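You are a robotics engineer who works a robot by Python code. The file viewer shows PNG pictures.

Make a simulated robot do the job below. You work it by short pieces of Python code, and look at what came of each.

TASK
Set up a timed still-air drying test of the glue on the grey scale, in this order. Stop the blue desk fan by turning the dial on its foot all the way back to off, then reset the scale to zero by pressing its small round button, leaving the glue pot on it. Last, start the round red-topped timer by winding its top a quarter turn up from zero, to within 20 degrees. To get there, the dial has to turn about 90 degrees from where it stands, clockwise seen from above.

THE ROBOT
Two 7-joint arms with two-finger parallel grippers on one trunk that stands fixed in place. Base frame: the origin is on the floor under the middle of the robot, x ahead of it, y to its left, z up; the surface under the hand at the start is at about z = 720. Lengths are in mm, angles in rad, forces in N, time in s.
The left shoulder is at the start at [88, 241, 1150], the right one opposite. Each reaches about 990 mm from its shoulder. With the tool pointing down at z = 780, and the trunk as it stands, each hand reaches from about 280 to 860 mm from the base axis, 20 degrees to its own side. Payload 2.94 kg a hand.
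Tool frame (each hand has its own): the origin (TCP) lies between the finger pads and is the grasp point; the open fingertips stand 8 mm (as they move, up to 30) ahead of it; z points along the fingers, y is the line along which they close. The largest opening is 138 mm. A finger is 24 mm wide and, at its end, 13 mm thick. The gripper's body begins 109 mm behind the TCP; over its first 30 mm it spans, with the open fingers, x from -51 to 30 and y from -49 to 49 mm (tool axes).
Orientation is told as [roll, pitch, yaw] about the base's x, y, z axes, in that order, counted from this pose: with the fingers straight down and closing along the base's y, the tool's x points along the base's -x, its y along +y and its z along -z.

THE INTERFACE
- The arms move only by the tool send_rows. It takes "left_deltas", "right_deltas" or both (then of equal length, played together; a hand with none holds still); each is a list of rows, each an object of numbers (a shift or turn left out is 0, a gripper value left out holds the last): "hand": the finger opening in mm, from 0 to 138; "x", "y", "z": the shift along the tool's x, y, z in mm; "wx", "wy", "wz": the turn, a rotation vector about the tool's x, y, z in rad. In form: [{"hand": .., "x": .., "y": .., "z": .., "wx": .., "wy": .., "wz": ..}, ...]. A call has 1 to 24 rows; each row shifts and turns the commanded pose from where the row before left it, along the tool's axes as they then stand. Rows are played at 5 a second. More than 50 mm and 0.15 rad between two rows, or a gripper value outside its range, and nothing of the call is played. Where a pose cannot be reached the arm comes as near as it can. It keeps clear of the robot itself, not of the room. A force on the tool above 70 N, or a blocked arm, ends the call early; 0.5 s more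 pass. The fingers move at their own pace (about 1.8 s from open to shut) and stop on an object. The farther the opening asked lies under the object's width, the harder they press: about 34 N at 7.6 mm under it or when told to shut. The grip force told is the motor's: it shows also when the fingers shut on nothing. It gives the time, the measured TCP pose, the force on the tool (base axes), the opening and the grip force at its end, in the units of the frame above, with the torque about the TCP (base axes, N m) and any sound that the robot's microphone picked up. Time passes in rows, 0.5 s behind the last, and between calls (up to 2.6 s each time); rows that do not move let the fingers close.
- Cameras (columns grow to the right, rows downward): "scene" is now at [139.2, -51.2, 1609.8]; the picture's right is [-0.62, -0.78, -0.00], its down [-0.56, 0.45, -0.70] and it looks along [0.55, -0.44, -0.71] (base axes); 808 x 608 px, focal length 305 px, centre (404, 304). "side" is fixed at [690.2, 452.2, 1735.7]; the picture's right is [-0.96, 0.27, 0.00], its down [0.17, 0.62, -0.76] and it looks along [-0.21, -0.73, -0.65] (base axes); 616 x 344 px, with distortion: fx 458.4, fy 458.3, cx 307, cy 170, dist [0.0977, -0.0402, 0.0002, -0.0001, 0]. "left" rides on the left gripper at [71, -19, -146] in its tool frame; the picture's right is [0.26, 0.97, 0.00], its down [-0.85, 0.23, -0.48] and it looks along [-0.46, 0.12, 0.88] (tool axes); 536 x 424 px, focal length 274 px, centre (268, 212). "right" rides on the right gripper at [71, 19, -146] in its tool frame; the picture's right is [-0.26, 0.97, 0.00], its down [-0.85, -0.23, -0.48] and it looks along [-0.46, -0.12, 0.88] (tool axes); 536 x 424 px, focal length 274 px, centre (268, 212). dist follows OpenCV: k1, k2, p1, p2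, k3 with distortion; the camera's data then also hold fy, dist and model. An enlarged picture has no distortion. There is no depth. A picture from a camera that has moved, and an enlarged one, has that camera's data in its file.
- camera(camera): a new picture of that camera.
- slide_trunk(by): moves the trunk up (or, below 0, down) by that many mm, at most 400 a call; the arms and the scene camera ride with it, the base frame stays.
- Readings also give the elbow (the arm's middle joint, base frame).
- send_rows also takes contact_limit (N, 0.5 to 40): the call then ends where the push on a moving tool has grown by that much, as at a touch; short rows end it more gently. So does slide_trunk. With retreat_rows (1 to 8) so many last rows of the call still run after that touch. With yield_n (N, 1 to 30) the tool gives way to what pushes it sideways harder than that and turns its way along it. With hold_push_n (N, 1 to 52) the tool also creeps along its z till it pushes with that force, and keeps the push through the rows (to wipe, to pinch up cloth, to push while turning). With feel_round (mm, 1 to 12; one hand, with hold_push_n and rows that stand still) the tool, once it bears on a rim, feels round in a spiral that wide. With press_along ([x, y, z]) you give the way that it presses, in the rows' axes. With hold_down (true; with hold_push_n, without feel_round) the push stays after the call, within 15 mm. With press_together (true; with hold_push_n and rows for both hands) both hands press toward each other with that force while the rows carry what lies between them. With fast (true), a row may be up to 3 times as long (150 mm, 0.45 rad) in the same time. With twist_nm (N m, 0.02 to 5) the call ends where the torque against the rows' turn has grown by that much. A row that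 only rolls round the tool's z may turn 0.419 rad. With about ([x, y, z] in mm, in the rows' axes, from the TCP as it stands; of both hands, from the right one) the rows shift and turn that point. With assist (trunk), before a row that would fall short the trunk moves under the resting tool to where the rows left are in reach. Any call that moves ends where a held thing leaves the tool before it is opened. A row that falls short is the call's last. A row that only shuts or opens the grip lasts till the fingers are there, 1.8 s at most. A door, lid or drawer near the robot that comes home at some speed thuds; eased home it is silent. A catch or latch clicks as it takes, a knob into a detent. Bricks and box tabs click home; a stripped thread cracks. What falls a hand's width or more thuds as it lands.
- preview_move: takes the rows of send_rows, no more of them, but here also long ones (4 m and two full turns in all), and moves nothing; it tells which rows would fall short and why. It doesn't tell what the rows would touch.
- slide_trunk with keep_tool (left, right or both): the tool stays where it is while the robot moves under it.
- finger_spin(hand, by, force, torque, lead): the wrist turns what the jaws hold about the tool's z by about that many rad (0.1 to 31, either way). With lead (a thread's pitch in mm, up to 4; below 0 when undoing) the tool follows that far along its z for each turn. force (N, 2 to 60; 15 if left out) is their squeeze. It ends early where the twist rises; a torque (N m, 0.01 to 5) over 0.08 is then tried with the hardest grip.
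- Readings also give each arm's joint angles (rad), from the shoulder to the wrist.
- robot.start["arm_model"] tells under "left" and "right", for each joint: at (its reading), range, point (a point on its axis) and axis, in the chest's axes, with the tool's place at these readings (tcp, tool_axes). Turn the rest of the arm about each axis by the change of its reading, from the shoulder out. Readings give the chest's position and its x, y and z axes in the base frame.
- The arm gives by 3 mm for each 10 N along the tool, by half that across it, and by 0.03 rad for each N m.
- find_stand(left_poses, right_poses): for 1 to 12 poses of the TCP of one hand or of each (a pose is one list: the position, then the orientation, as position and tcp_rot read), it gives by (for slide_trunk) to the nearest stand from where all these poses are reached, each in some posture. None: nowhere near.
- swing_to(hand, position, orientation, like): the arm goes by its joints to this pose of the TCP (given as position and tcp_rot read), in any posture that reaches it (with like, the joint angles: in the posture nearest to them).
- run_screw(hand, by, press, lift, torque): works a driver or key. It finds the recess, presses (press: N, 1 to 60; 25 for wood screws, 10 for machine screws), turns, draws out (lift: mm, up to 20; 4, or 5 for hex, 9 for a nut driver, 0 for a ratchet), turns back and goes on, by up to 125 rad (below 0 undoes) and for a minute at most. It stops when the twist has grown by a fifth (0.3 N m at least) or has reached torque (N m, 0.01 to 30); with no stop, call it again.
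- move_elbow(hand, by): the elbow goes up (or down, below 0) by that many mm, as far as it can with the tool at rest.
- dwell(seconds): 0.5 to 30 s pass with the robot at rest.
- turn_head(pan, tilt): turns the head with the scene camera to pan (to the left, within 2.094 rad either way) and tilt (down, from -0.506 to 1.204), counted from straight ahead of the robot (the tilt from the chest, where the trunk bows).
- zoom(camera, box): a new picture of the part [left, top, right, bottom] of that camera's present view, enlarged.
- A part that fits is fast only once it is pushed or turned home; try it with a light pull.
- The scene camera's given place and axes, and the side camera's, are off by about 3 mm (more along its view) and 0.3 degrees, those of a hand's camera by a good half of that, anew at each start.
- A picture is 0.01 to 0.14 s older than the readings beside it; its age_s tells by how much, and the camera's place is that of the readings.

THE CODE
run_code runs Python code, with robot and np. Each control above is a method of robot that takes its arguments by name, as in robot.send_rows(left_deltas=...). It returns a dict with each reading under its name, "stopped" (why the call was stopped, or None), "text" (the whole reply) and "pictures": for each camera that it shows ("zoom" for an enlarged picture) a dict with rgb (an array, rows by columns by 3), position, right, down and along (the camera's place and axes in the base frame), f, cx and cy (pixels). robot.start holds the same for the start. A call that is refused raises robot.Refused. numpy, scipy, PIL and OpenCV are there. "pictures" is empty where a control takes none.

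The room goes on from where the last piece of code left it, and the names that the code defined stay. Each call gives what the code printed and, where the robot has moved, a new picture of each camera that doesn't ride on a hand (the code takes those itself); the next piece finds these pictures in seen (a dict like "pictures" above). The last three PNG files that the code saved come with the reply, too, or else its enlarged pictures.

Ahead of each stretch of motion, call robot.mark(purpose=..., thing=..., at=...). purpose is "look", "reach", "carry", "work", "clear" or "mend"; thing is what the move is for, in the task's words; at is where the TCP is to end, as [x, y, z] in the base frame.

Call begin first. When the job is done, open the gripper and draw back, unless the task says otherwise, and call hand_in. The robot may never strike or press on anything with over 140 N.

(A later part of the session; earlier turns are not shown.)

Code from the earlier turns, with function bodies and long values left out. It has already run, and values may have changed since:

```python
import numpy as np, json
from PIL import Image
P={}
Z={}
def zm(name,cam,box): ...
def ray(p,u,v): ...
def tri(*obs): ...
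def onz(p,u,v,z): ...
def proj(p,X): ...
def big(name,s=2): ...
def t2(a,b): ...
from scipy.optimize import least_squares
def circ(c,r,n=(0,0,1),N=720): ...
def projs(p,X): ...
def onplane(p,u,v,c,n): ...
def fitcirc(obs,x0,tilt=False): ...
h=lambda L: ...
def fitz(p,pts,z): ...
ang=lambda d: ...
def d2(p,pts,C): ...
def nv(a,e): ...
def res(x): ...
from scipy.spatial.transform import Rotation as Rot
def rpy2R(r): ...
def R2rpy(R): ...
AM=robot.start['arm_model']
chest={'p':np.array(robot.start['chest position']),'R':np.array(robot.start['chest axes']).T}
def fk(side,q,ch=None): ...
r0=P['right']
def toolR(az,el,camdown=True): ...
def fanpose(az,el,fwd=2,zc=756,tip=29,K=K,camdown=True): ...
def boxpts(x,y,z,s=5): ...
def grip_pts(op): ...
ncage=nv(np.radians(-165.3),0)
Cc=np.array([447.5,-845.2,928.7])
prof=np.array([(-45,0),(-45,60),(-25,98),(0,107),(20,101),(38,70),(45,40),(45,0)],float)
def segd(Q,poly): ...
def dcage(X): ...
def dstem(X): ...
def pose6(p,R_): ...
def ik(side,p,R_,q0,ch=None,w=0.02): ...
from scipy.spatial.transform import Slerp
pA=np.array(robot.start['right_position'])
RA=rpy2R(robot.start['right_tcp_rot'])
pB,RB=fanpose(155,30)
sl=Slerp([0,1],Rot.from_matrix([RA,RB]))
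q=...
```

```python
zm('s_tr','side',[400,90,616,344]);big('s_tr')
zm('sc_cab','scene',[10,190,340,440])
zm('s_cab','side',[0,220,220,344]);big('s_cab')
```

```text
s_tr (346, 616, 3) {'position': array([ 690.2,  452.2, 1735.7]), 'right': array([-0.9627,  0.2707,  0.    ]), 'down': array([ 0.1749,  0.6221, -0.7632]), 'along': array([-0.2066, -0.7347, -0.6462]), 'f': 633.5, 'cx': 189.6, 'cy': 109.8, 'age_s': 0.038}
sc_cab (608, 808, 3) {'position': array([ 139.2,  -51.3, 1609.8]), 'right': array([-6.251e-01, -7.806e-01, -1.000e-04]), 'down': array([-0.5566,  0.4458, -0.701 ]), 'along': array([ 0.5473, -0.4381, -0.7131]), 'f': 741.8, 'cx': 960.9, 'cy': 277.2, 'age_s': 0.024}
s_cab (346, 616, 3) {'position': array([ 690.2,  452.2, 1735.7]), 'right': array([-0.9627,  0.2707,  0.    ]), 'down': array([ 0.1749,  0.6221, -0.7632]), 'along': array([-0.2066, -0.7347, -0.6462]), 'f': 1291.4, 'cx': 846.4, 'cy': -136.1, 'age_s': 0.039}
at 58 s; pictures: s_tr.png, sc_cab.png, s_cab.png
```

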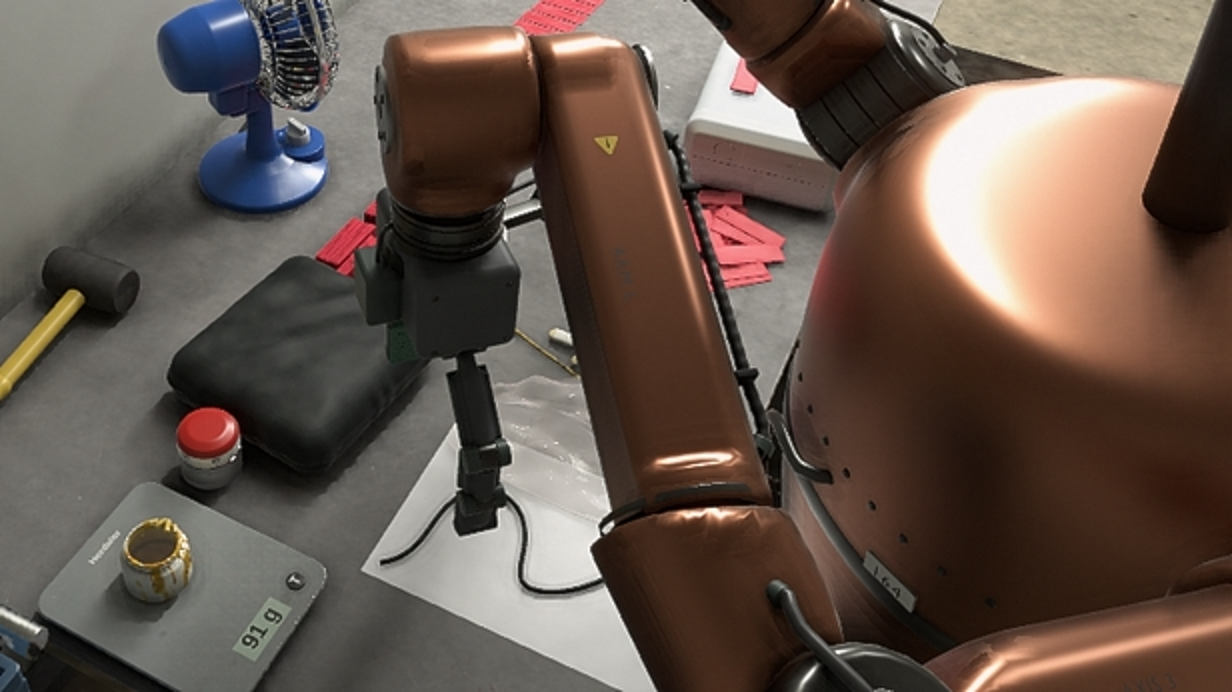

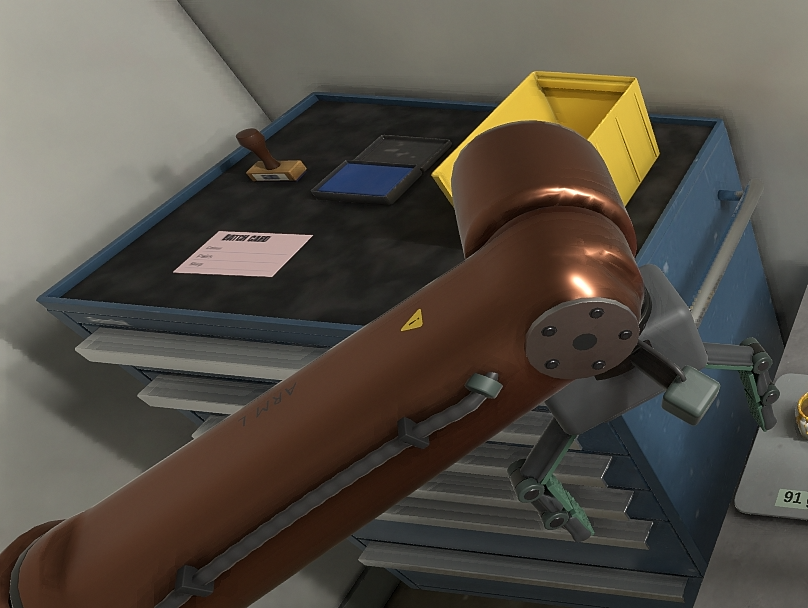

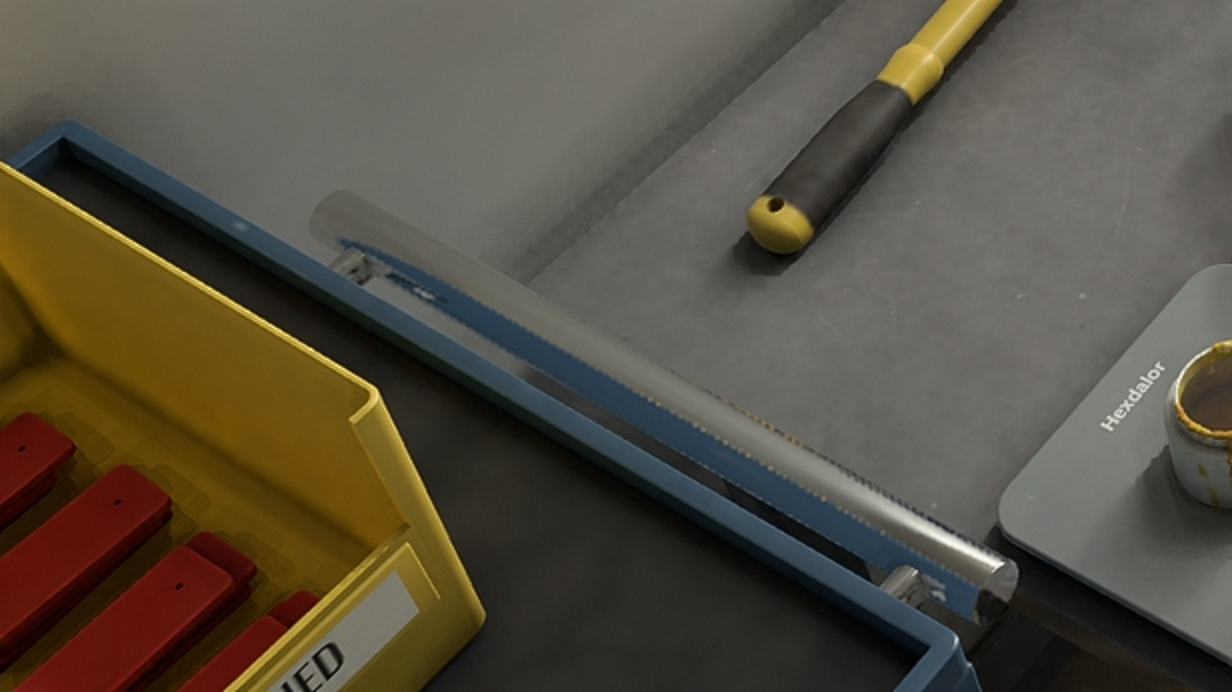

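```python
c1,e=tri((Z['sc_cab'],721,121),(Z['s_cab'],35,60.5));print('cab back right',c1,e)
print('front right',onz(Z['s_cab'],955/2,635/2,c1[2]),'front left',onz(Z['sc_cab'],38,300,c1[2]))
print('handle end',tri((Z['s_cab'],1000/2,580/2),(P['left'],385/2,570/2)))
rng=np.random.default_rng(0)
lo,hi=np.array(AM['right']['range']).T
def best(side,p,R_,ch,n=40):
    lo,hi=np.array(AM[side]['range']).T;out=[]
    for i in range(n):
        q,e,a,pts=ik(side,p,R_,rng.uniform(lo,hi),ch,w=0.001)
        if e<2 and a<0.01: out.append((np.minimum(q-lo,hi-q).min(),q,pts))
    return sorted(out,key=lambda x:-x[0])
for dz in (0,-100,-200):
    ch={'p':chest['p']+[0,0,dz],'R':chest['R']}
    for az in (152,175,185,195,200):
        o=best('right',*fanpose(az,30),ch,14)
        print(dz,az,len(o),[(round(m,2),q.round(2).tolist(),pts[3].round().tolist()) for m,q,pts in o[:2]])
```

```text
cab back right [1119.7 -366.6  967.9] [2.2, 2.2]
front right [799.2 -46.2 967.9] front left [1282.2  426.5  967.9]
handle end (array([ 793.5, -115.8,  889.2]), [0.4, 0.4])
0 152 11 [(np.float64(0.62), [0.51, 0.36, 1.45, 1.67, 0.46, -1.38, -0.85], [225.0, -394.0, 815.0]), (np.float64(0.58), [-0.57, 1.09, 0.28, 1.61, 0.32, -0.23, 0.98], [-78.0, -576.0, 1002.0])]
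0 175 9 [(np.float64(0.93), [-0.22, 0.83, 0.83, 1.42, 1.51, -0.95, -0.8], [-17.0, -541.0, 902.0]), (np.float64(0.76), [0.19, 1.8, -1.36, 1.43, 1.41, 0.78, 0.48], [92.0, -620.0, 1182.0])]
0 185 10 [(np.float64(0.85), [0.23, 1.72, -1.46, 1.18, 1.13, 0.96, 0.68], [96.0, -623.0, 1149.0]), (np.float64(0.79), [0.48, 1.72, -1.78, 1.19, 1.21, 1.0, 0.65], [113.0, -622.0, 1153.0])]
0 195 12 [(np.float64(0.78), [-0.1, 1.16, 0.58, 0.83, 2.08, -1.23, -1.4], [48.0, -600.0, 992.0]), (np.float64(0.78), [0.2, 1.56, -1.39, 0.81, 0.86, 1.17, 0.87], [98.0, -622.0, 1091.0])]
0 200 8 [(np.float64(0.51), [0.11, 1.2, 0.58, 0.55, 1.96, -1.43, -1.55], [103.0, -603.0, 1004.0]), (np.float64(0.48), [0.5, 1.44, -2.09, 0.57, 1.2, 1.44, 0.87], [141.0, -611.0, 1056.0])]
-100 152 11 [(np.float64(0.67), [-0.38, 0.85, 0.74, 1.84, 0.83, -0.81, 0.2], [-61.0, -540.0, 822.0]), (np.float64(0.46), [0.99, 2.11, -1.88, 1.5, -1.65, -0.34, -2.5], [46.0, -594.0, 1171.0])]
-100 175 11 [(np.float64(0.65), [-0.5, 1.07, 0.81, 1.54, 1.74, -0.78, -0.62], [-64.0, -583.0, 905.0]), (np.float64(0.57), [0.71, 1.99, -1.67, 1.2, -2.29, -0.76, -1.99], [81.0, -604.0, 1149.0])]
-100 185 9 [(np.float64(0.67), [-0.09, 0.93, 1.04, 1.35, 1.51, -1.34, -0.87], [27.0, -566.0, 826.0]), (np.float64(0.63), [0.37, 1.94, -1.58, 1.34, 1.1, 0.96, 0.76], [87.0, -610.0, 1130.0])]
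-100 195 10 [(np.float64(0.67), [-0.16, 1.14, 0.86, 1.07, 1.87, -1.33, -1.13], [27.0, -600.0, 896.0]), (np.float64(0.62), [-0.33, 1.3, 0.66, 1.01, 2.24, -1.17, -1.25], [10.0, -614.0, 953.0])]
-100 200 11 [(np.float64(0.4), [0.73, 1.67, -1.79, 0.49, -2.46, -1.42, -1.87], [148.0, -617.0, 1047.0]), (np.float64(0.39), [0.1, 1.1, 1.02, 0.91, 1.57, -1.61, -1.23], [89.0, -595.0, 880.0])]
-200 152 11 [(np.float64(0.28), [0.7, 2.29, -1.43, 1.59, -2.13, -0.2, -1.93], [27.0, -559.0, 1134.0]), (np.float64(0.28), [0.61, 2.29, -1.39, 1.58, -2.02, -0.24, -2.0], [36.0, -556.0, 1139.0])]
-200 175 12 [(np.float64(0.75), [-0.34, 1.08, 0.99, 1.19, -1.39, 1.1, 2.26], [-26.0, -590.0, 792.0]), (np.float64(0.39), [0.33, 2.18, -1.27, 1.26, -2.32, -0.79, -1.82], [75.0, -574.0, 1114.0])]
-200 185 11 [(np.float64(0.45), [0.31, 2.11, -1.49, 1.38, 1.02, 0.99, 0.92], [75.0, -587.0, 1091.0]), (np.float64(0.25), [0.7, 2.08, -1.49, 1.09, -2.62, -0.96, -1.72], [67.0, -593.0, 1078.0])]
-200 195 11 [(np.float64(0.65), [-0.26, 1.32, 0.67, 0.73, -0.91, 1.35, 1.73], [27.0, -617.0, 855.0]), (np.float64(0.63), [-0.23, 1.3, 0.71, 0.73, -0.97, 1.38, 1.74], [30.0, -616.0, 850.0])]
-200 200 12 [(np.float64(0.58), [-0.24, 1.37, 0.85, 0.95, 2.09, -1.42, -1.15], [35.0, -621.0, 878.0]), (np.float64(0.39), [0.04, 1.29, 0.88, 0.52, -1.35, 1.62, 1.66], [83.0, -615.0, 842.0])]
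at 58 s; pictures: none, as the robot has not moved
```

```python
def rows_from(p0,R0_,poses,hands=None):
    rows=[];p,R_=np.array(p0,float),R0_
    for i,(p1,R1) in enumerate(poses):
        d=R_.T@(p1-p);w=Rot.from_matrix(R_.T@R1).as_rotvec()
        r=dict(x=float(d[0]),y=float(d[1]),z=float(d[2]),wx=float(w[0]),wy=float(w[1]),wz=float(w[2]))
        if hands is not None and hands[i] is not None:r['hand']=float(hands[i])
        rows.append(r);p,R_=np.array(p1,float),R1
    return rows
pA=np.array(robot.start['right_position']);RA=rpy2R(robot.start['right_tcp_rot'])
pB,RB=fanpose(152,30)
W=[(pB-RB[:,2]*70,RB),(pB,RB)]+[fanpose(a,30) for a in range(157,203,5)]
for n in (2,7,9,11,12):
    print(n,robot.preview_move(right_deltas=rows_from(pA,RA,W[:n]))['text'])
```

```text
2 every row is in reach
7 every row is in reach
9 every row is in reach
11 right hand would fall short: row 10, 11 (row 10: joint 1, 3 at its end (1 is at the shoulder); short by 2.0 mm and 0.087 rad; another posture of the arm reaches the last pose; with assist the robot looks for a place from which the rows are in reach)
12 right hand would fall short: row 10, 11, 12 (row 10: joint 1, 3 at its end (1 is at the shoulder); short by 2.0 mm and 0.087 rad; the last pose is in reach with the trunk moved by -50.0 mm; with assist the robot looks for a place from which the rows are in reach)
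at 62 s; pictures: scene, side
```

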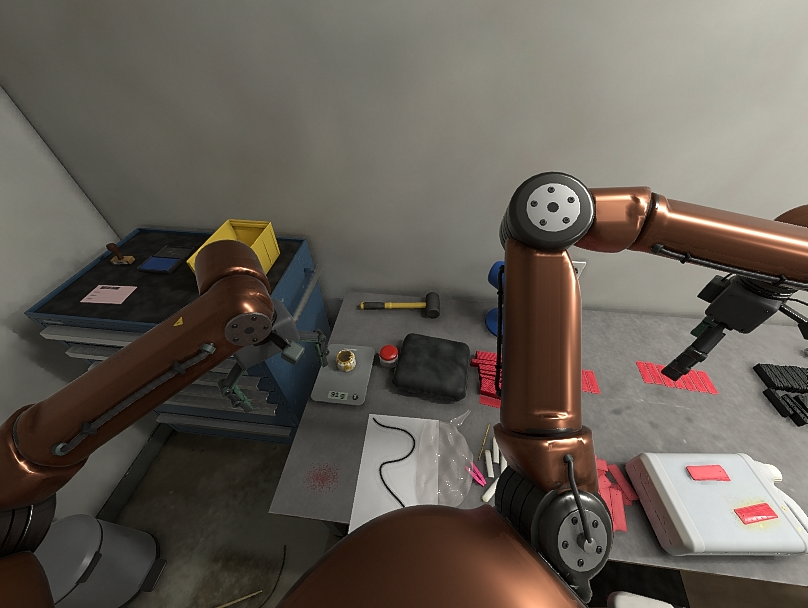

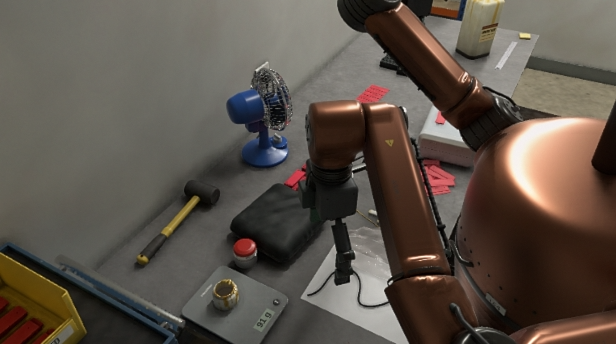

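```python
q0=np.array(robot.start['right_joint angles'])
pB,RB=fanpose(150,30)
pre=pB-RB[:,2]*110+np.array([0,0,0.])
print(pre.round(1))
for seed in ([0.19,1.8,-1.36,1.43,1.41,0.78,0.48],[0.6,1.9,-1.7,1.8,2.0,0.8,0.1],[-0.2,1.9,-1.0,1.8,2.0,0.8,0.1],[0.9,1.6,-2.1,1.8,2.0,0.8,0.1],[-0.4,1.2,0.2,1.8,1.,-0.5,0.1]):
    qp,e,a,pts=ik('right',pre,RB,seed,w=0.01);print('PRE',qp.round(2),round(e,1),pts[3].round(),pts[5].round())
    q=qp
    for d in (70,35): q,e,a,pts=ik('right',pB-RB[:,2]*d,RB,q)
    for az in (150,160,170,180,190,195,199):
        q,e,a,pts=ik('right',*fanpose(az,30),q);print('   ',az,q.round(2),round(e,1),pts[3].round())
    for t in np.linspace(0,1,9):
        p_,T,pts=fk('right',q0+(qp-q0)*t);print('      swing',p_.round(),T[:,2].round(2),pts[3].round(),pts[5].round())
```

```text
[ 338.7 -793.3  835.9]
PRE [ 0.14  2.14 -1.29  2.06  2.35  0.8  -0.12] 0.0 [  87. -581. 1302.] [ 146. -682.  964.]
    150 [ 0.24  1.9  -1.17  1.73  2.46  0.57 -0.28] 0.0 [  97. -612. 1220.]
    160 [ 0.17  1.88 -1.21  1.66  2.    0.6   0.05] 0.0 [  93. -614. 1211.]
    170 [ 0.13  1.84 -1.26  1.52  1.59  0.7   0.35] 0.0 [  90. -618. 1194.]
    180 [ 0.14  1.76 -1.32  1.31  1.25  0.85  0.59] 0.0 [  89. -622. 1166.]
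    190 [ 0.19  1.65 -1.41  1.02  0.99  1.05  0.77] 0.0 [  95. -624. 1124.]
    195 [ 0.24  1.57 -1.46  0.82  0.9   1.18  0.85] 0.0 [ 102. -622. 1093.]
    199 [ 0.28  1.46 -1.53  0.58  0.85  1.32  0.93] 0.0 [ 112. -616. 1056.]
      swing [  64. -690. 1124.] [ 0.  0. -1.] [ 310. -431. 1389.] [  64. -690. 1381.]
      swing [ -95. -694. 1249.] [-0.43 -0.27 -0.86] [ 312. -484. 1329.] [  16. -626. 1471.]
      swing [-149. -620. 1451.] [-0.85 -0.33 -0.41] [ 293. -529. 1277.] [  69. -536. 1557.]
      swing [ -38. -507. 1640.] [-0.95 -0.18  0.24] [ 259. -564. 1239.] [ 207. -461. 1579.]
      swing [ 214. -417. 1707.] [-0.6   0.06  0.8 ] [ 215. -589. 1218.] [ 369. -433. 1503.]
      swing [ 494. -406. 1589.] [0.08 0.22 0.97] [ 169. -603. 1215.] [ 475. -464. 1339.]
      swing [ 655. -493. 1318.] [0.73 0.18 0.67] [ 127. -607. 1230.] [ 469. -538. 1147.]
      swing [ 599. -645. 1017.] [ 0.99 -0.08  0.06] [  97. -599. 1261.] [ 343. -623. 1002.]
      swing [ 339. -793.  836.] [ 0.75 -0.43 -0.5 ] [  87. -581. 1302.] [ 146. -682.  964.]
PRE [ 0.55  2.14 -1.63  2.06  2.35  0.72 -0.22] 0.0 [  57. -584. 1296.] [ 146. -682.  964.]
    150 [ 0.61  1.9  -1.56  1.74  2.43  0.58 -0.27] 0.0 [ 100. -612. 1221.]
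    160 [ 0.54  1.88 -1.6   1.67  1.99  0.62  0.06] 0.0 [  99. -614. 1213.]
    170 [ 0.48  1.84 -1.65  1.53  1.6   0.73  0.35] 0.0 [ 101. -617. 1197.]
    180 [ 0.46  1.77 -1.71  1.32  1.31  0.9   0.57] 0.0 [ 106. -621. 1171.]
    190 [ 0.45  1.66 -1.77  1.04  1.12  1.11  0.72] 0.0 [ 116. -622. 1131.]
    195 [ 0.44  1.58 -1.8   0.85  1.06  1.23  0.8 ] 0.0 [ 122. -620. 1102.]
    199 [ 0.42  1.48 -1.84  0.63  1.04  1.36  0.87] 0.0 [ 128. -616. 1066.]
      swing [  64. -690. 1124.] [ 0.  0. -1.] [ 310. -431. 1389.] [  64. -690. 1381.]
      swing [-102. -690. 1259.] [-0.42 -0.29 -0.86] [ 307. -480. 1341.] [   6. -617. 1480.]
      swing [-162. -605. 1466.] [-0.84 -0.34 -0.41] [ 289. -521. 1300.] [  55. -516. 1572.]
      swing [ -52. -476. 1658.] [-0.96 -0.17  0.23] [ 261. -554. 1266.] [ 194. -434. 1598.]
      swing [ 204. -377. 1727.] [-0.61  0.11  0.78] [ 223. -579. 1243.] [ 361. -406. 1526.]
      swing [ 493. -371. 1612.] [0.07 0.28 0.96] [ 180. -596. 1232.] [ 476. -444. 1366.]
      swing [ 663. -473. 1341.] [0.72 0.22 0.66] [ 133. -604. 1237.] [ 478. -529. 1172.]
      swing [ 610. -642. 1034.] [ 1.   -0.07  0.06] [  90. -600. 1259.] [ 354. -624. 1018.]
      swing [ 339. -793.  836.] [ 0.75 -0.43 -0.5 ] [  57. -584. 1296.] [ 146. -682.  964.]
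PRE [-0.2   2.17 -1.02  2.06  2.36  0.87 -0.05] 0.0 [ 114. -576. 1304.] [ 146. -682.  964.]
    150 [-0.08  1.89 -0.85  1.72  2.47  0.56 -0.3 ] 0.0 [  93. -612. 1218.]
    160 [-0.14  1.87 -0.89  1.65  2.01  0.59  0.04] 0.0 [  88. -615. 1210.]
    170 [-0.16  1.82 -0.94  1.52  1.57  0.67  0.35] 0.0 [  80. -619. 1190.]
    180 [-0.1   1.74 -1.03  1.3   1.18  0.81  0.61] 0.0 [  74. -623. 1160.]
    190 [ 0.03  1.62 -1.15  1.    0.88  1.01  0.82] 0.0 [  79. -625. 1116.]
    195 [ 0.11  1.54 -1.23  0.79  0.77  1.15  0.9 ] 0.0 [  89. -622. 1084.]
    199 [ 0.21  1.44 -1.33  0.54  0.71  1.31  0.98] 0.0 [ 104. -615. 1046.]
      swing [  64. -690. 1124.] [ 0.  0. -1.] [ 310. -431. 1389.] [  64. -690. 1381.]
      swing [ -91. -696. 1241.] [-0.44 -0.25 -0.86] [ 316. -489. 1318.] [  21. -633. 1463.]
      swing [-143. -631. 1438.] [-0.86 -0.31 -0.42] [ 293. -537. 1259.] [  76. -552. 1545.]
      swing [ -33. -529. 1625.] [-0.95 -0.18  0.24] [ 251. -573. 1219.] [ 213. -483. 1564.]
      swing [ 216. -447. 1692.] [-0.6   0.04  0.8 ] [ 201. -597. 1202.] [ 369. -457. 1486.]
      swing [ 491. -436. 1574.] [0.08 0.18 0.98] [ 153. -608. 1207.] [ 469. -483. 1322.]
      swing [ 645. -513. 1305.] [0.73 0.14 0.67] [ 118. -607. 1231.] [ 458. -550. 1133.]
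      swing [ 588. -652. 1008.] [ 0.99 -0.1   0.06] [ 103. -596. 1267.] [ 333. -626.  994.]
      swing [ 339. -793.  836.] [ 0.75 -0.43 -0.5 ] [ 114. -576. 1304.] [ 146. -682.  964.]
PRE [ 0.85  2.16 -1.87  2.06  2.36  0.65 -0.29] 0.0 [  34. -585. 1289.] [ 146. -682.  964.]
    150 [ 0.88  1.9  -1.84  1.74  2.42  0.58 -0.26] 0.0 [ 103. -611. 1222.]
    160 [ 0.8   1.88 -1.88  1.66  1.98  0.63  0.07] 0.0 [ 103. -613. 1215.]
    170 [ 0.74  1.83 -1.93  1.52  1.61  0.76  0.35] 0.0 [ 109. -616. 1199.]
    180 [ 0.69  1.76 -1.99  1.32  1.36  0.94  0.55] 0.0 [ 119. -619. 1173.]
    190 [ 0.64  1.65 -2.04  1.04  1.21  1.16  0.7 ] 0.0 [ 133. -620. 1134.]
    195 [ 0.59  1.57 -2.07  0.86  1.18  1.28  0.77] 0.0 [ 139. -618. 1105.]
    199 [ 0.53  1.47 -2.09  0.65  1.19  1.4   0.84] 0.0 [ 142. -614. 1070.]
      swing [  64. -690. 1124.] [ 0.  0. -1.] [ 310. -431. 1389.] [  64. -690. 1381.]
      swing [-108. -688. 1265.] [-0.41 -0.3  -0.86] [ 302. -478. 1350.] [  -2. -611. 1486.]
      swing [-174. -593. 1475.] [-0.84 -0.35 -0.41] [ 283. -516. 1315.] [  42. -503. 1581.]
      swing [ -68. -453. 1669.] [-0.96 -0.14  0.23] [ 257. -548. 1286.] [ 180. -416. 1611.]
      swing [ 190. -350. 1742.] [-0.62  0.15  0.77] [ 222. -573. 1263.] [ 349. -390. 1544.]
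      swing [ 486. -351. 1632.] [0.06 0.33 0.94] [ 180. -592. 1248.] [ 470. -435. 1390.]
      swing [ 664. -467. 1365.] [0.72 0.24 0.65] [ 132. -602. 1246.] [ 479. -529. 1197.]
      swing [ 614. -647. 1052.] [ 0.99 -0.08  0.07] [  80. -600. 1259.] [ 358. -627. 1036.]
      swing [ 339. -793.  836.] [ 0.75 -0.43 -0.5 ] [  34. -585. 1289.] [ 146. -682.  964.]
PRE [-0.65  0.72  0.69  2.03  0.69 -0.63  0.38] 0.0 [-156. -494.  937.] [ 146. -682.  964.]
    150 [-0.38  0.8   0.53  1.71  0.66 -0.56  0.32] 0.0 [ -64. -526.  905.]
    160 [-0.5   0.98  0.49  1.64  1.13 -0.39 -0.  ] 0.0 [ -77. -562.  969.]
    170 [-0.4   0.94  0.65  1.5   1.58 -0.65 -0.62] 0.0 [ -56. -559.  947.]
    180 [-0.29  0.96  0.73  1.3   1.77 -0.91 -0.96] 0.0 [ -22. -567.  943.]
    190 [-0.15  1.03  0.75  1.04  1.86 -1.17 -1.22] 0.0 [  24. -582.  955.]
    195 [-0.05  1.09  0.73  0.86  1.87 -1.3  -1.35] 0.0 [  56. -591.  969.]
    199 [ 0.08  1.14  0.7   0.65  1.85 -1.42 -1.48] 0.0 [  91. -598.  987.]
      swing [  64. -690. 1124.] [ 0.  0. -1.] [ 310. -431. 1389.] [  64. -690. 1381.]
      swing [ -44. -705. 1201.] [-0.6  -0.13 -0.79] [ 366. -447. 1297.] [ 109. -671. 1405.]
      swing [ -75. -697. 1340.] [-0.96 -0.16 -0.25] [ 385. -468. 1189.] [ 171. -657. 1404.]
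      swing [   2. -680. 1476.] [-0.91 -0.11  0.4 ] [ 363. -492. 1079.] [ 236. -651. 1373.]
      swing [ 166. -671. 1536.] [-0.47 -0.07  0.88] [ 301. -513.  981.] [ 288. -653. 1310.]
      swing [ 353. -684. 1475.] [ 0.16 -0.09  0.98] [ 204. -527.  910.] [ 312. -661. 1223.]
      swing [ 481. -719. 1299.] [ 0.71 -0.18  0.68] [  85. -529.  876.] [ 298. -672. 1125.]
      swing [ 483. -763. 1058.] [ 0.94 -0.32  0.1 ] [ -41. -518.  885.] [ 241. -681. 1033.]
      swing [ 339. -793.  836.] [ 0.75 -0.43 -0.5 ] [-156. -494.  937.] [ 146. -682.  964.]
at 62 s; pictures: none, as the robot has not moved
```

```python
def nullscan(side,p,R_,q,ch=None,step=0.12,n=60):
    lo,hi=np.array(AM[side]['range']).T;out=[]
    def J(q):
        P0,T0,_=fk(side,q,ch);M=[]
        for i in range(7):
            d=np.zeros(7);d[i]=1e-4;P1,T1,_=fk(side,q+d,ch);M.append(np.r_[(P1-P0)/300,Rot.from_matrix(T1@T0.T).as_rotvec()]/1e-4)
        return np.array(M).T
    for sg in (1,-1):
        qq=q.copy();prev=None;L=[]
        for k in range(n):
            v=np.linalg.svd(J(qq))[2][-1]
            if prev is None:v=v*np.sign(v[0])*sg
            elif v@prev<0:v=-v
            prev=v;qn=qq+v*step
            if (qn<lo).any() or (qn>hi).any():break
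            qq,e,a,pts=ik(side,p,R_,qn,ch,w=0.001)
            if e>1:break
            L.append((qq.copy(),pts))
        out=L[::-1]+out if sg==1 else out+L
    return out
for az in (150,175,190,197):
    p,R_=fanpose(az,30)
    q,e,a,pts=ik('right',p,R_,[1.6,1.0,2.3,1.2,-0.5,1.3,0.3],w=0.002)
    print(az,q.round(2),round(e,1))
    for qq,pts in nullscan('right',p,R_,q)[::4]:print('    ',qq.round(2),pts[3].round())
```

```text
150 [ 0.79  0.4   2.04  1.55 -2.86  1.46  1.69] 0.0
     [ 0.73  0.38  1.98  1.54 -2.81  1.44  1.75] [ 284. -388.  848.]
     [ 0.5   0.35  1.72  1.5  -2.61  1.33  1.99] [ 210. -395.  809.]
     [ 0.26  0.39  1.46  1.47 -2.42  1.18  2.21] [ 130. -415.  794.]
     [ 0.04  0.48  1.2   1.44 -2.24  1.    2.41] [  53. -447.  806.]
     [-0.16  0.62  0.95  1.41 -2.08  0.79  2.6 ] [ -12. -487.  845.]
     [-0.34  0.8   0.73  1.39 -1.91  0.56  2.77] [ -56. -530.  906.]
     [-0.5   1.02  0.51  1.37 -1.75  0.32  2.93] [ -72. -570.  981.]
175 [2.73 2.16 2.57 1.27 1.07 0.66 0.6 ] 0.0
     [2.91 2.11 2.3  1.27 1.2  0.71 0.56] [  69. -612. 1165.]
190 [0.84 0.99 2.57 0.91 2.65 1.82 0.98] 0.0
     [0.81 0.97 2.51 0.9  2.74 1.83 1.02] [ 250. -546.  978.]
197 [0.65 1.05 2.57 0.59 2.74 1.79 1.04] 0.0
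     [0.62 1.04 2.5  0.57 2.82 1.79 1.07] [ 192. -571.  974.]
at 62 s; pictures: none, as the robot has not moved
```

```python
for dz in (-200,-150,-100,-50,0,50):
    ch={'p':chest['p']+[0,0,dz],'R':chest['R']};row=[]
    for el in (26,30,34,38):
        q=np.array([2.76,1.98,2.5,1.61,2.15,0.53,-0.14]);ok=[]
        for az in range(140,210,2):
            q,e,a,pts=ik('right',*fanpose(az,el),q,ch,w=0.002)
            if e<0.7 and a<0.005:ok.append(az)
        row.append((el,ok[0] if ok else None,ok[-1] if ok else None))
    print(dz,row)
```

```text
-200 [(26, 140, 200), (30, 140, 200), (34, 140, 200), (38, 140, 202)]
-150 [(26, 140, 198), (30, 140, 198), (34, 140, 200), (38, 140, 200)]
-100 [(26, 140, 194), (30, 140, 196), (34, 140, 196), (38, 140, 196)]
-50 [(26, 140, 190), (30, 140, 192), (34, 142, 192), (38, 144, 192)]
0 [(26, 140, 186), (30, 140, 186), (34, 142, 188), (38, 146, 188)]
50 [(26, 140, 180), (30, 142, 180), (34, 144, 180), (38, 148, 180)]
at 62 s; pictures: none, as the robot has not moved
```

```python
zm('r_knee','right',[400,0,536,110]);big('r_knee')
zm('l_knee','left',[290,0,450,120]);big('l_knee')
for q in [(445,0),(535,80)]:print(onz(P['right'],*q,720))
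for q in [(322,0),(364,113)]:print(onz(P['left'],*q,720))
```

```text
r_knee (424, 536, 3) {'position': array([  -5.7, -671.7, 1275.8]), 'right': array([2.617e-01, 9.652e-01, 5.000e-04]), 'down': array([ 0.8487, -0.2303,  0.476 ]), 'along': array([ 0.4595, -0.1241, -0.8794]), 'f': 1055.4, 'cx': -497.0, 'cy': 817.2, 'age_s': 0.04}
l_knee (424, 536, 3) {'position': array([ 436. ,  -80.5, 1246.8]), 'right': array([-0.265 ,  0.9642,  0.004 ]), 'down': array([0.8494, 0.2315, 0.4742]), 'along': array([ 0.4563,  0.1291, -0.8804]), 'f': 917.2, 'cx': -73.7, 'cy': 710.2, 'age_s': 0.024}
[ -18.4 -369.6  720. ]
[ 147.5 -206.3  720. ]
[328.8 -21.4 720. ]
[464.2 111.8 720. ]
at 66 s; pictures: r_knee.png, l_knee.png
```

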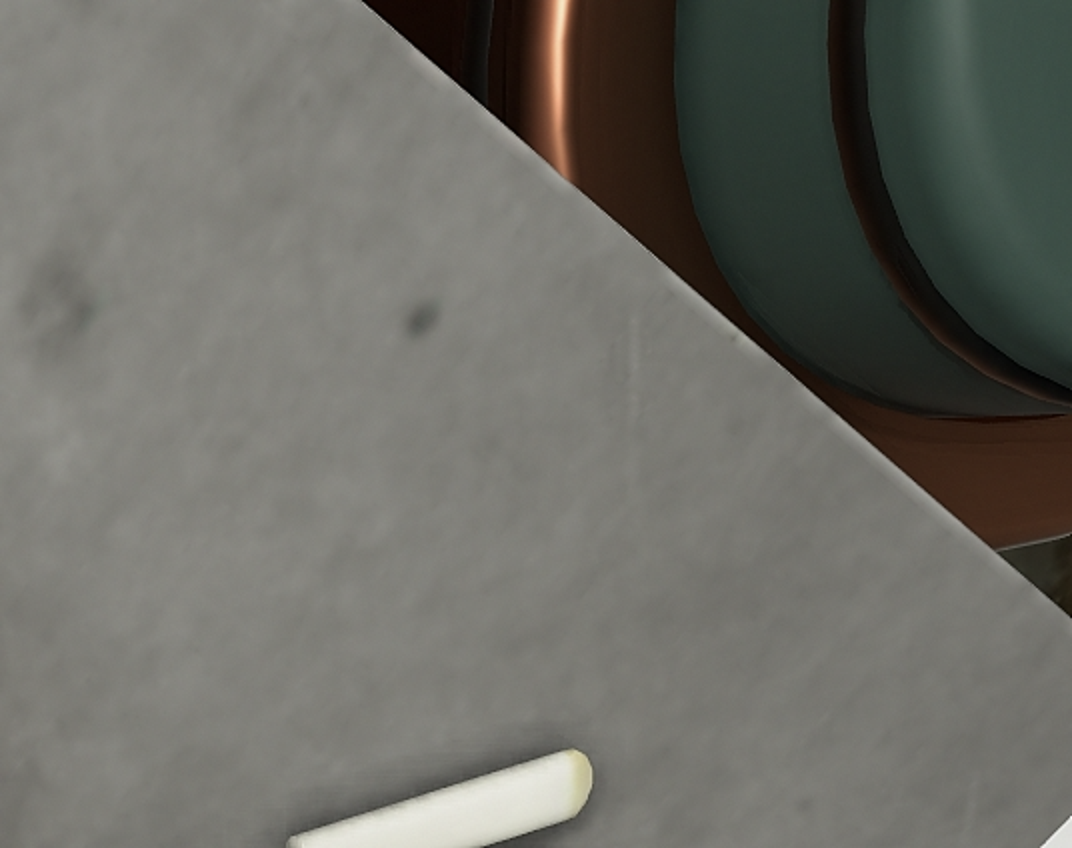

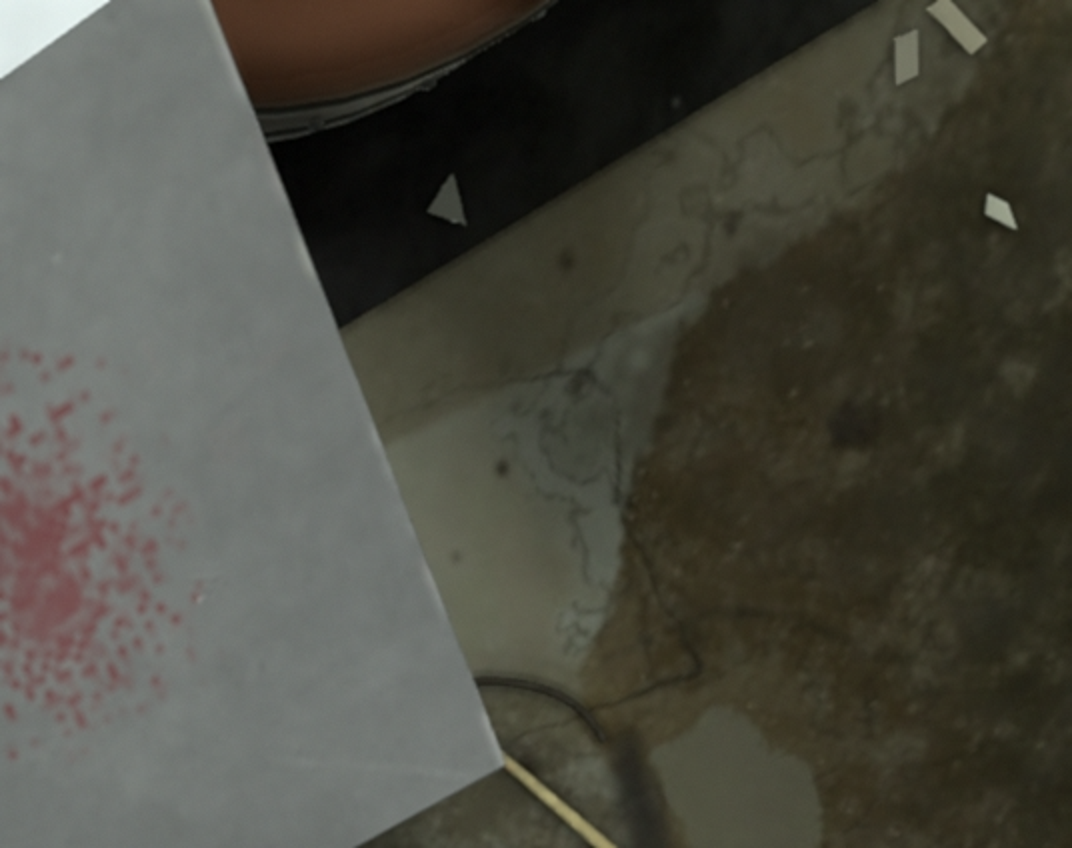

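```python
def show(r,side=None):
    for k,v in r.items():
        if k in('text','pictures'):continue
        if side and k.startswith('left' if side=='right' else 'right'):continue
        print(k,v,end='; ')
    print()
    global last,chest
    last=r
    if 'chest position' in r: chest={'p':np.array(r['chest position']),'R':np.array(r['chest axes']).T}
robot.mark(purpose='reach',thing='dial on the foot of the blue desk fan',at=[float(x) for x in pB])
r=robot.slide_trunk(by=-140);show(r)
```

```text
stopped None; time 68.9; left_position [505.9, -62.2, 962.5]; left_tcp_rot [0.001, -0.006, 0.002]; left_wrist_force [0.4, 0.2, 0.3]; left_moment [0.01, 0.0, -0.01]; left_opening 138.0; left_grasp_force 0.0; left_joint angles [1.963, 0.595, -0.878, 1.929, 1.916, -1.909, 1.859]; left_elbow [505.1, 275.8, 1091.1]; right_position [64.2, -690.0, 989.8]; right_tcp_rot [0.0, 0.005, 0.0]; right_wrist_force [0.0, -0.3, -0.6]; right_moment [-0.01, 0.02, -0.02]; right_opening 138.0; right_grasp_force 0.1; right_joint angles [2.279, 1.166, 1.133, 1.929, 0.998, 1.642, 0.358]; right_elbow [352.4, -485.2, 1201.8]; trunk travel left (down, up) [-160.0, 574.0]; chest position [95.1, -1.1, 992.9]; chest axes [[0.9653, 0.0001, -0.2613], [0.0, 1.0, 0.0004], [0.2613, -0.0004, 0.9653]]; head pan, tilt [-0.675, 0.794];
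at 69 s; pictures: scene, side
```

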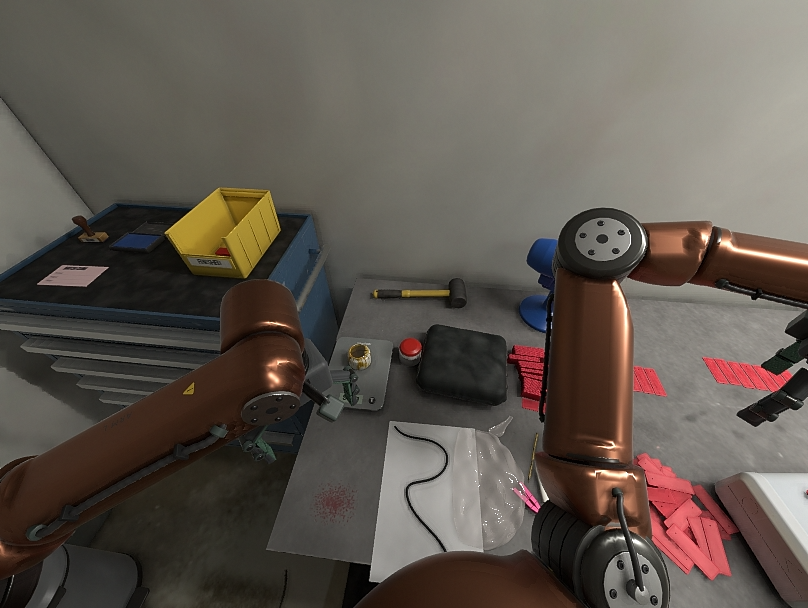

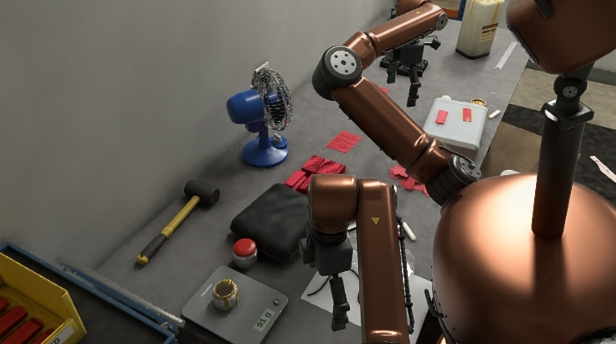

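```python
def cur(side,r=None):
    r=r or last;return np.array(r[side+'_position'],float),rpy2R(r[side+'_tcp_rot'])
def interp(p0,R0_,p1,R1,step=35,astep=0.12,n=None,ease=False):
    a=Rot.from_matrix(R0_.T@R1).as_rotvec()
    n=n or int(max(1,np.ceil(np.linalg.norm(p1-p0)/step),np.ceil(np.linalg.norm(a)/astep)))
    ts=np.arange(1,n+1)/n
    if ease: ts=0.5*ts+0.5*(1-np.cos(np.pi*ts))/2
    return [(p0+(p1-p0)*t,R0_@Rot.from_rotvec(a*t).as_matrix()) for t in ts]
pA,RA=cur('right');pB,RB=fanpose(151,30);pre=pB-RB[:,2]*90
W=interp(pA,RA,pre,RB,n=14,ease=True)
for p,R_ in W:
    G={k:v@R_.T+p for k,v in grip_pts(90).items()};print(p.round(),min(round(dcage(v)) for v in G.values()),min(round(v[:,2].min()) for v in G.values()))
W2=[(pre,RB),(pB,RB)]+[fanpose(a,30) for a in range(156,207,5)]
print(robot.preview_move(right_deltas=rows_from(pA,RA,W2))['text'])
print(robot.preview_move(right_deltas=rows_from(pA,RA,W))['text'])
```

```text
[  76. -695.  983.] 297 952
[  92. -701.  974.] 287 942
[ 111. -708.  963.] 271 930
[ 133. -717.  951.] 248 916
[ 157. -726.  937.] 223 902
[ 182. -736.  923.] 198 887
[ 209. -747.  908.] 167 872
[ 235. -757.  893.] 137 858
[ 260. -767.  878.] 108 844
[ 284. -777.  865.] 83 832
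[ 306. -785.  852.] 63 822
[ 325. -793.  842.] 47 813
[ 341. -799.  833.] 36 806
[ 353. -803.  826.] 31 800
right hand would fall short: row 13 (row 13: joint 1 at its end (1 is at the shoulder); short by 1.0 mm and 0.052 rad; another posture of the arm reaches the last pose; with assist the robot looks for a place from which the rows are in reach)
every row is in reach
at 72 s; pictures: scene, side
```

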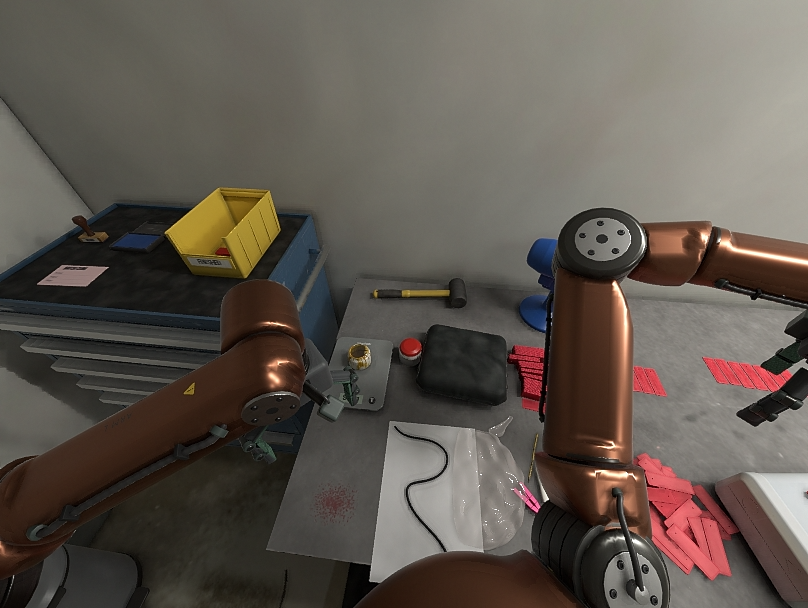

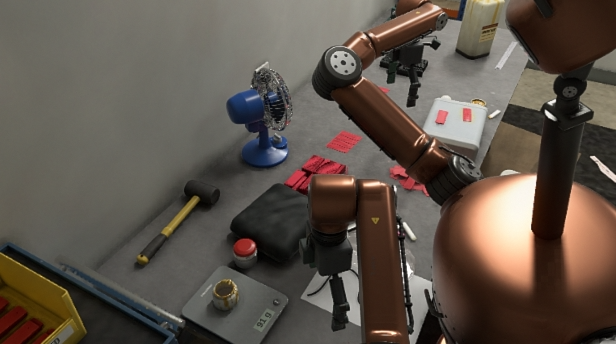

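```python
def box_at(cam,X,half,asp=None):
    p=robot.camera(camera=cam)['pictures'][cam];u,v=proj(p,X);H,Wd=p['rgb'].shape[:2]
    hw=half*Wd/H
    return [int(max(0,u-hw)),int(max(0,v-half)),int(min(Wd,u+hw)),int(min(H,v+half))]
zm('r1_dial','right',box_at('right',[436,-849.5,765],36))
pre=pB-RB[:,2]*75
W=interp(pA,RA,pre,RB,n=14,ease=True)
r=robot.send_rows(right_deltas=rows_from(pA,RA,W,[44]*14));show(r,'right');print(pre,R2rpy(RB))
P['r2']=robot.camera(camera='right')['pictures']['right'];Image.fromarray(P['r2']['rgb']).resize((1072,848),Image.BICUBIC).save('r2.png')
zm('r2_dial','right',box_at('right',[436,-849.5,765],50));big('r2_dial')
```

```text
r1_dial (424, 536, 3) {'position': array([  -4.2, -670.5, 1136.2]), 'right': array([ 2.612e-01,  9.652e-01, -5.000e-04]), 'down': array([ 0.8518, -0.2303,  0.4707]), 'along': array([ 0.4542, -0.1234, -0.8823]), 'f': 1612.3, 'cx': 441.7, 'cy': -494.7, 'age_s': 0.054}
stopped None; time 79.8; right_position [362.9, -810.0, 817.3]; right_tcp_rot [0.01, -1.051, -0.516]; right_wrist_force [0.2, 0.2, -0.6]; right_moment [0.01, -0.03, -0.05]; right_opening 44.2; right_grasp_force 0.0; right_joint angles [2.499, 1.279, 2.11, 2.077, 2.194, 1.326, 0.506]; right_elbow [314.7, -509.4, 1205.9]; right joints allow a turn about the tool's z of [2.618, -4.189]; trunk travel left (down, up) [-160.0, 574.0]; chest position [95.2, -1.3, 992.8]; chest axes [[0.9652, 0.0002, -0.2616], [0.0, 1.0, 0.0006], [0.2616, -0.0006, 0.9652]]; head pan, tilt [-0.675, 0.794]; 
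[ 364.22289761 -809.71330246  818.39230485] [ 1.11022302e-16 -1.04719755e+00 -5.06145483e-01]
r2_dial (424, 536, 3) {'position': array([ 234.3, -713. ,  827.8]), 'right': array([0.5845, 0.7778, 0.231 ]), 'down': array([-0.1063, -0.2089,  0.9721]), 'along': array([ 0.8043, -0.5928, -0.0395]), 'f': 1155.5, 'cx': 282.8, 'cy': 469.4, 'age_s': 0.027}
at 82 s; pictures: scene, side, r1_dial.png, r2.png, r2_dial.png
```

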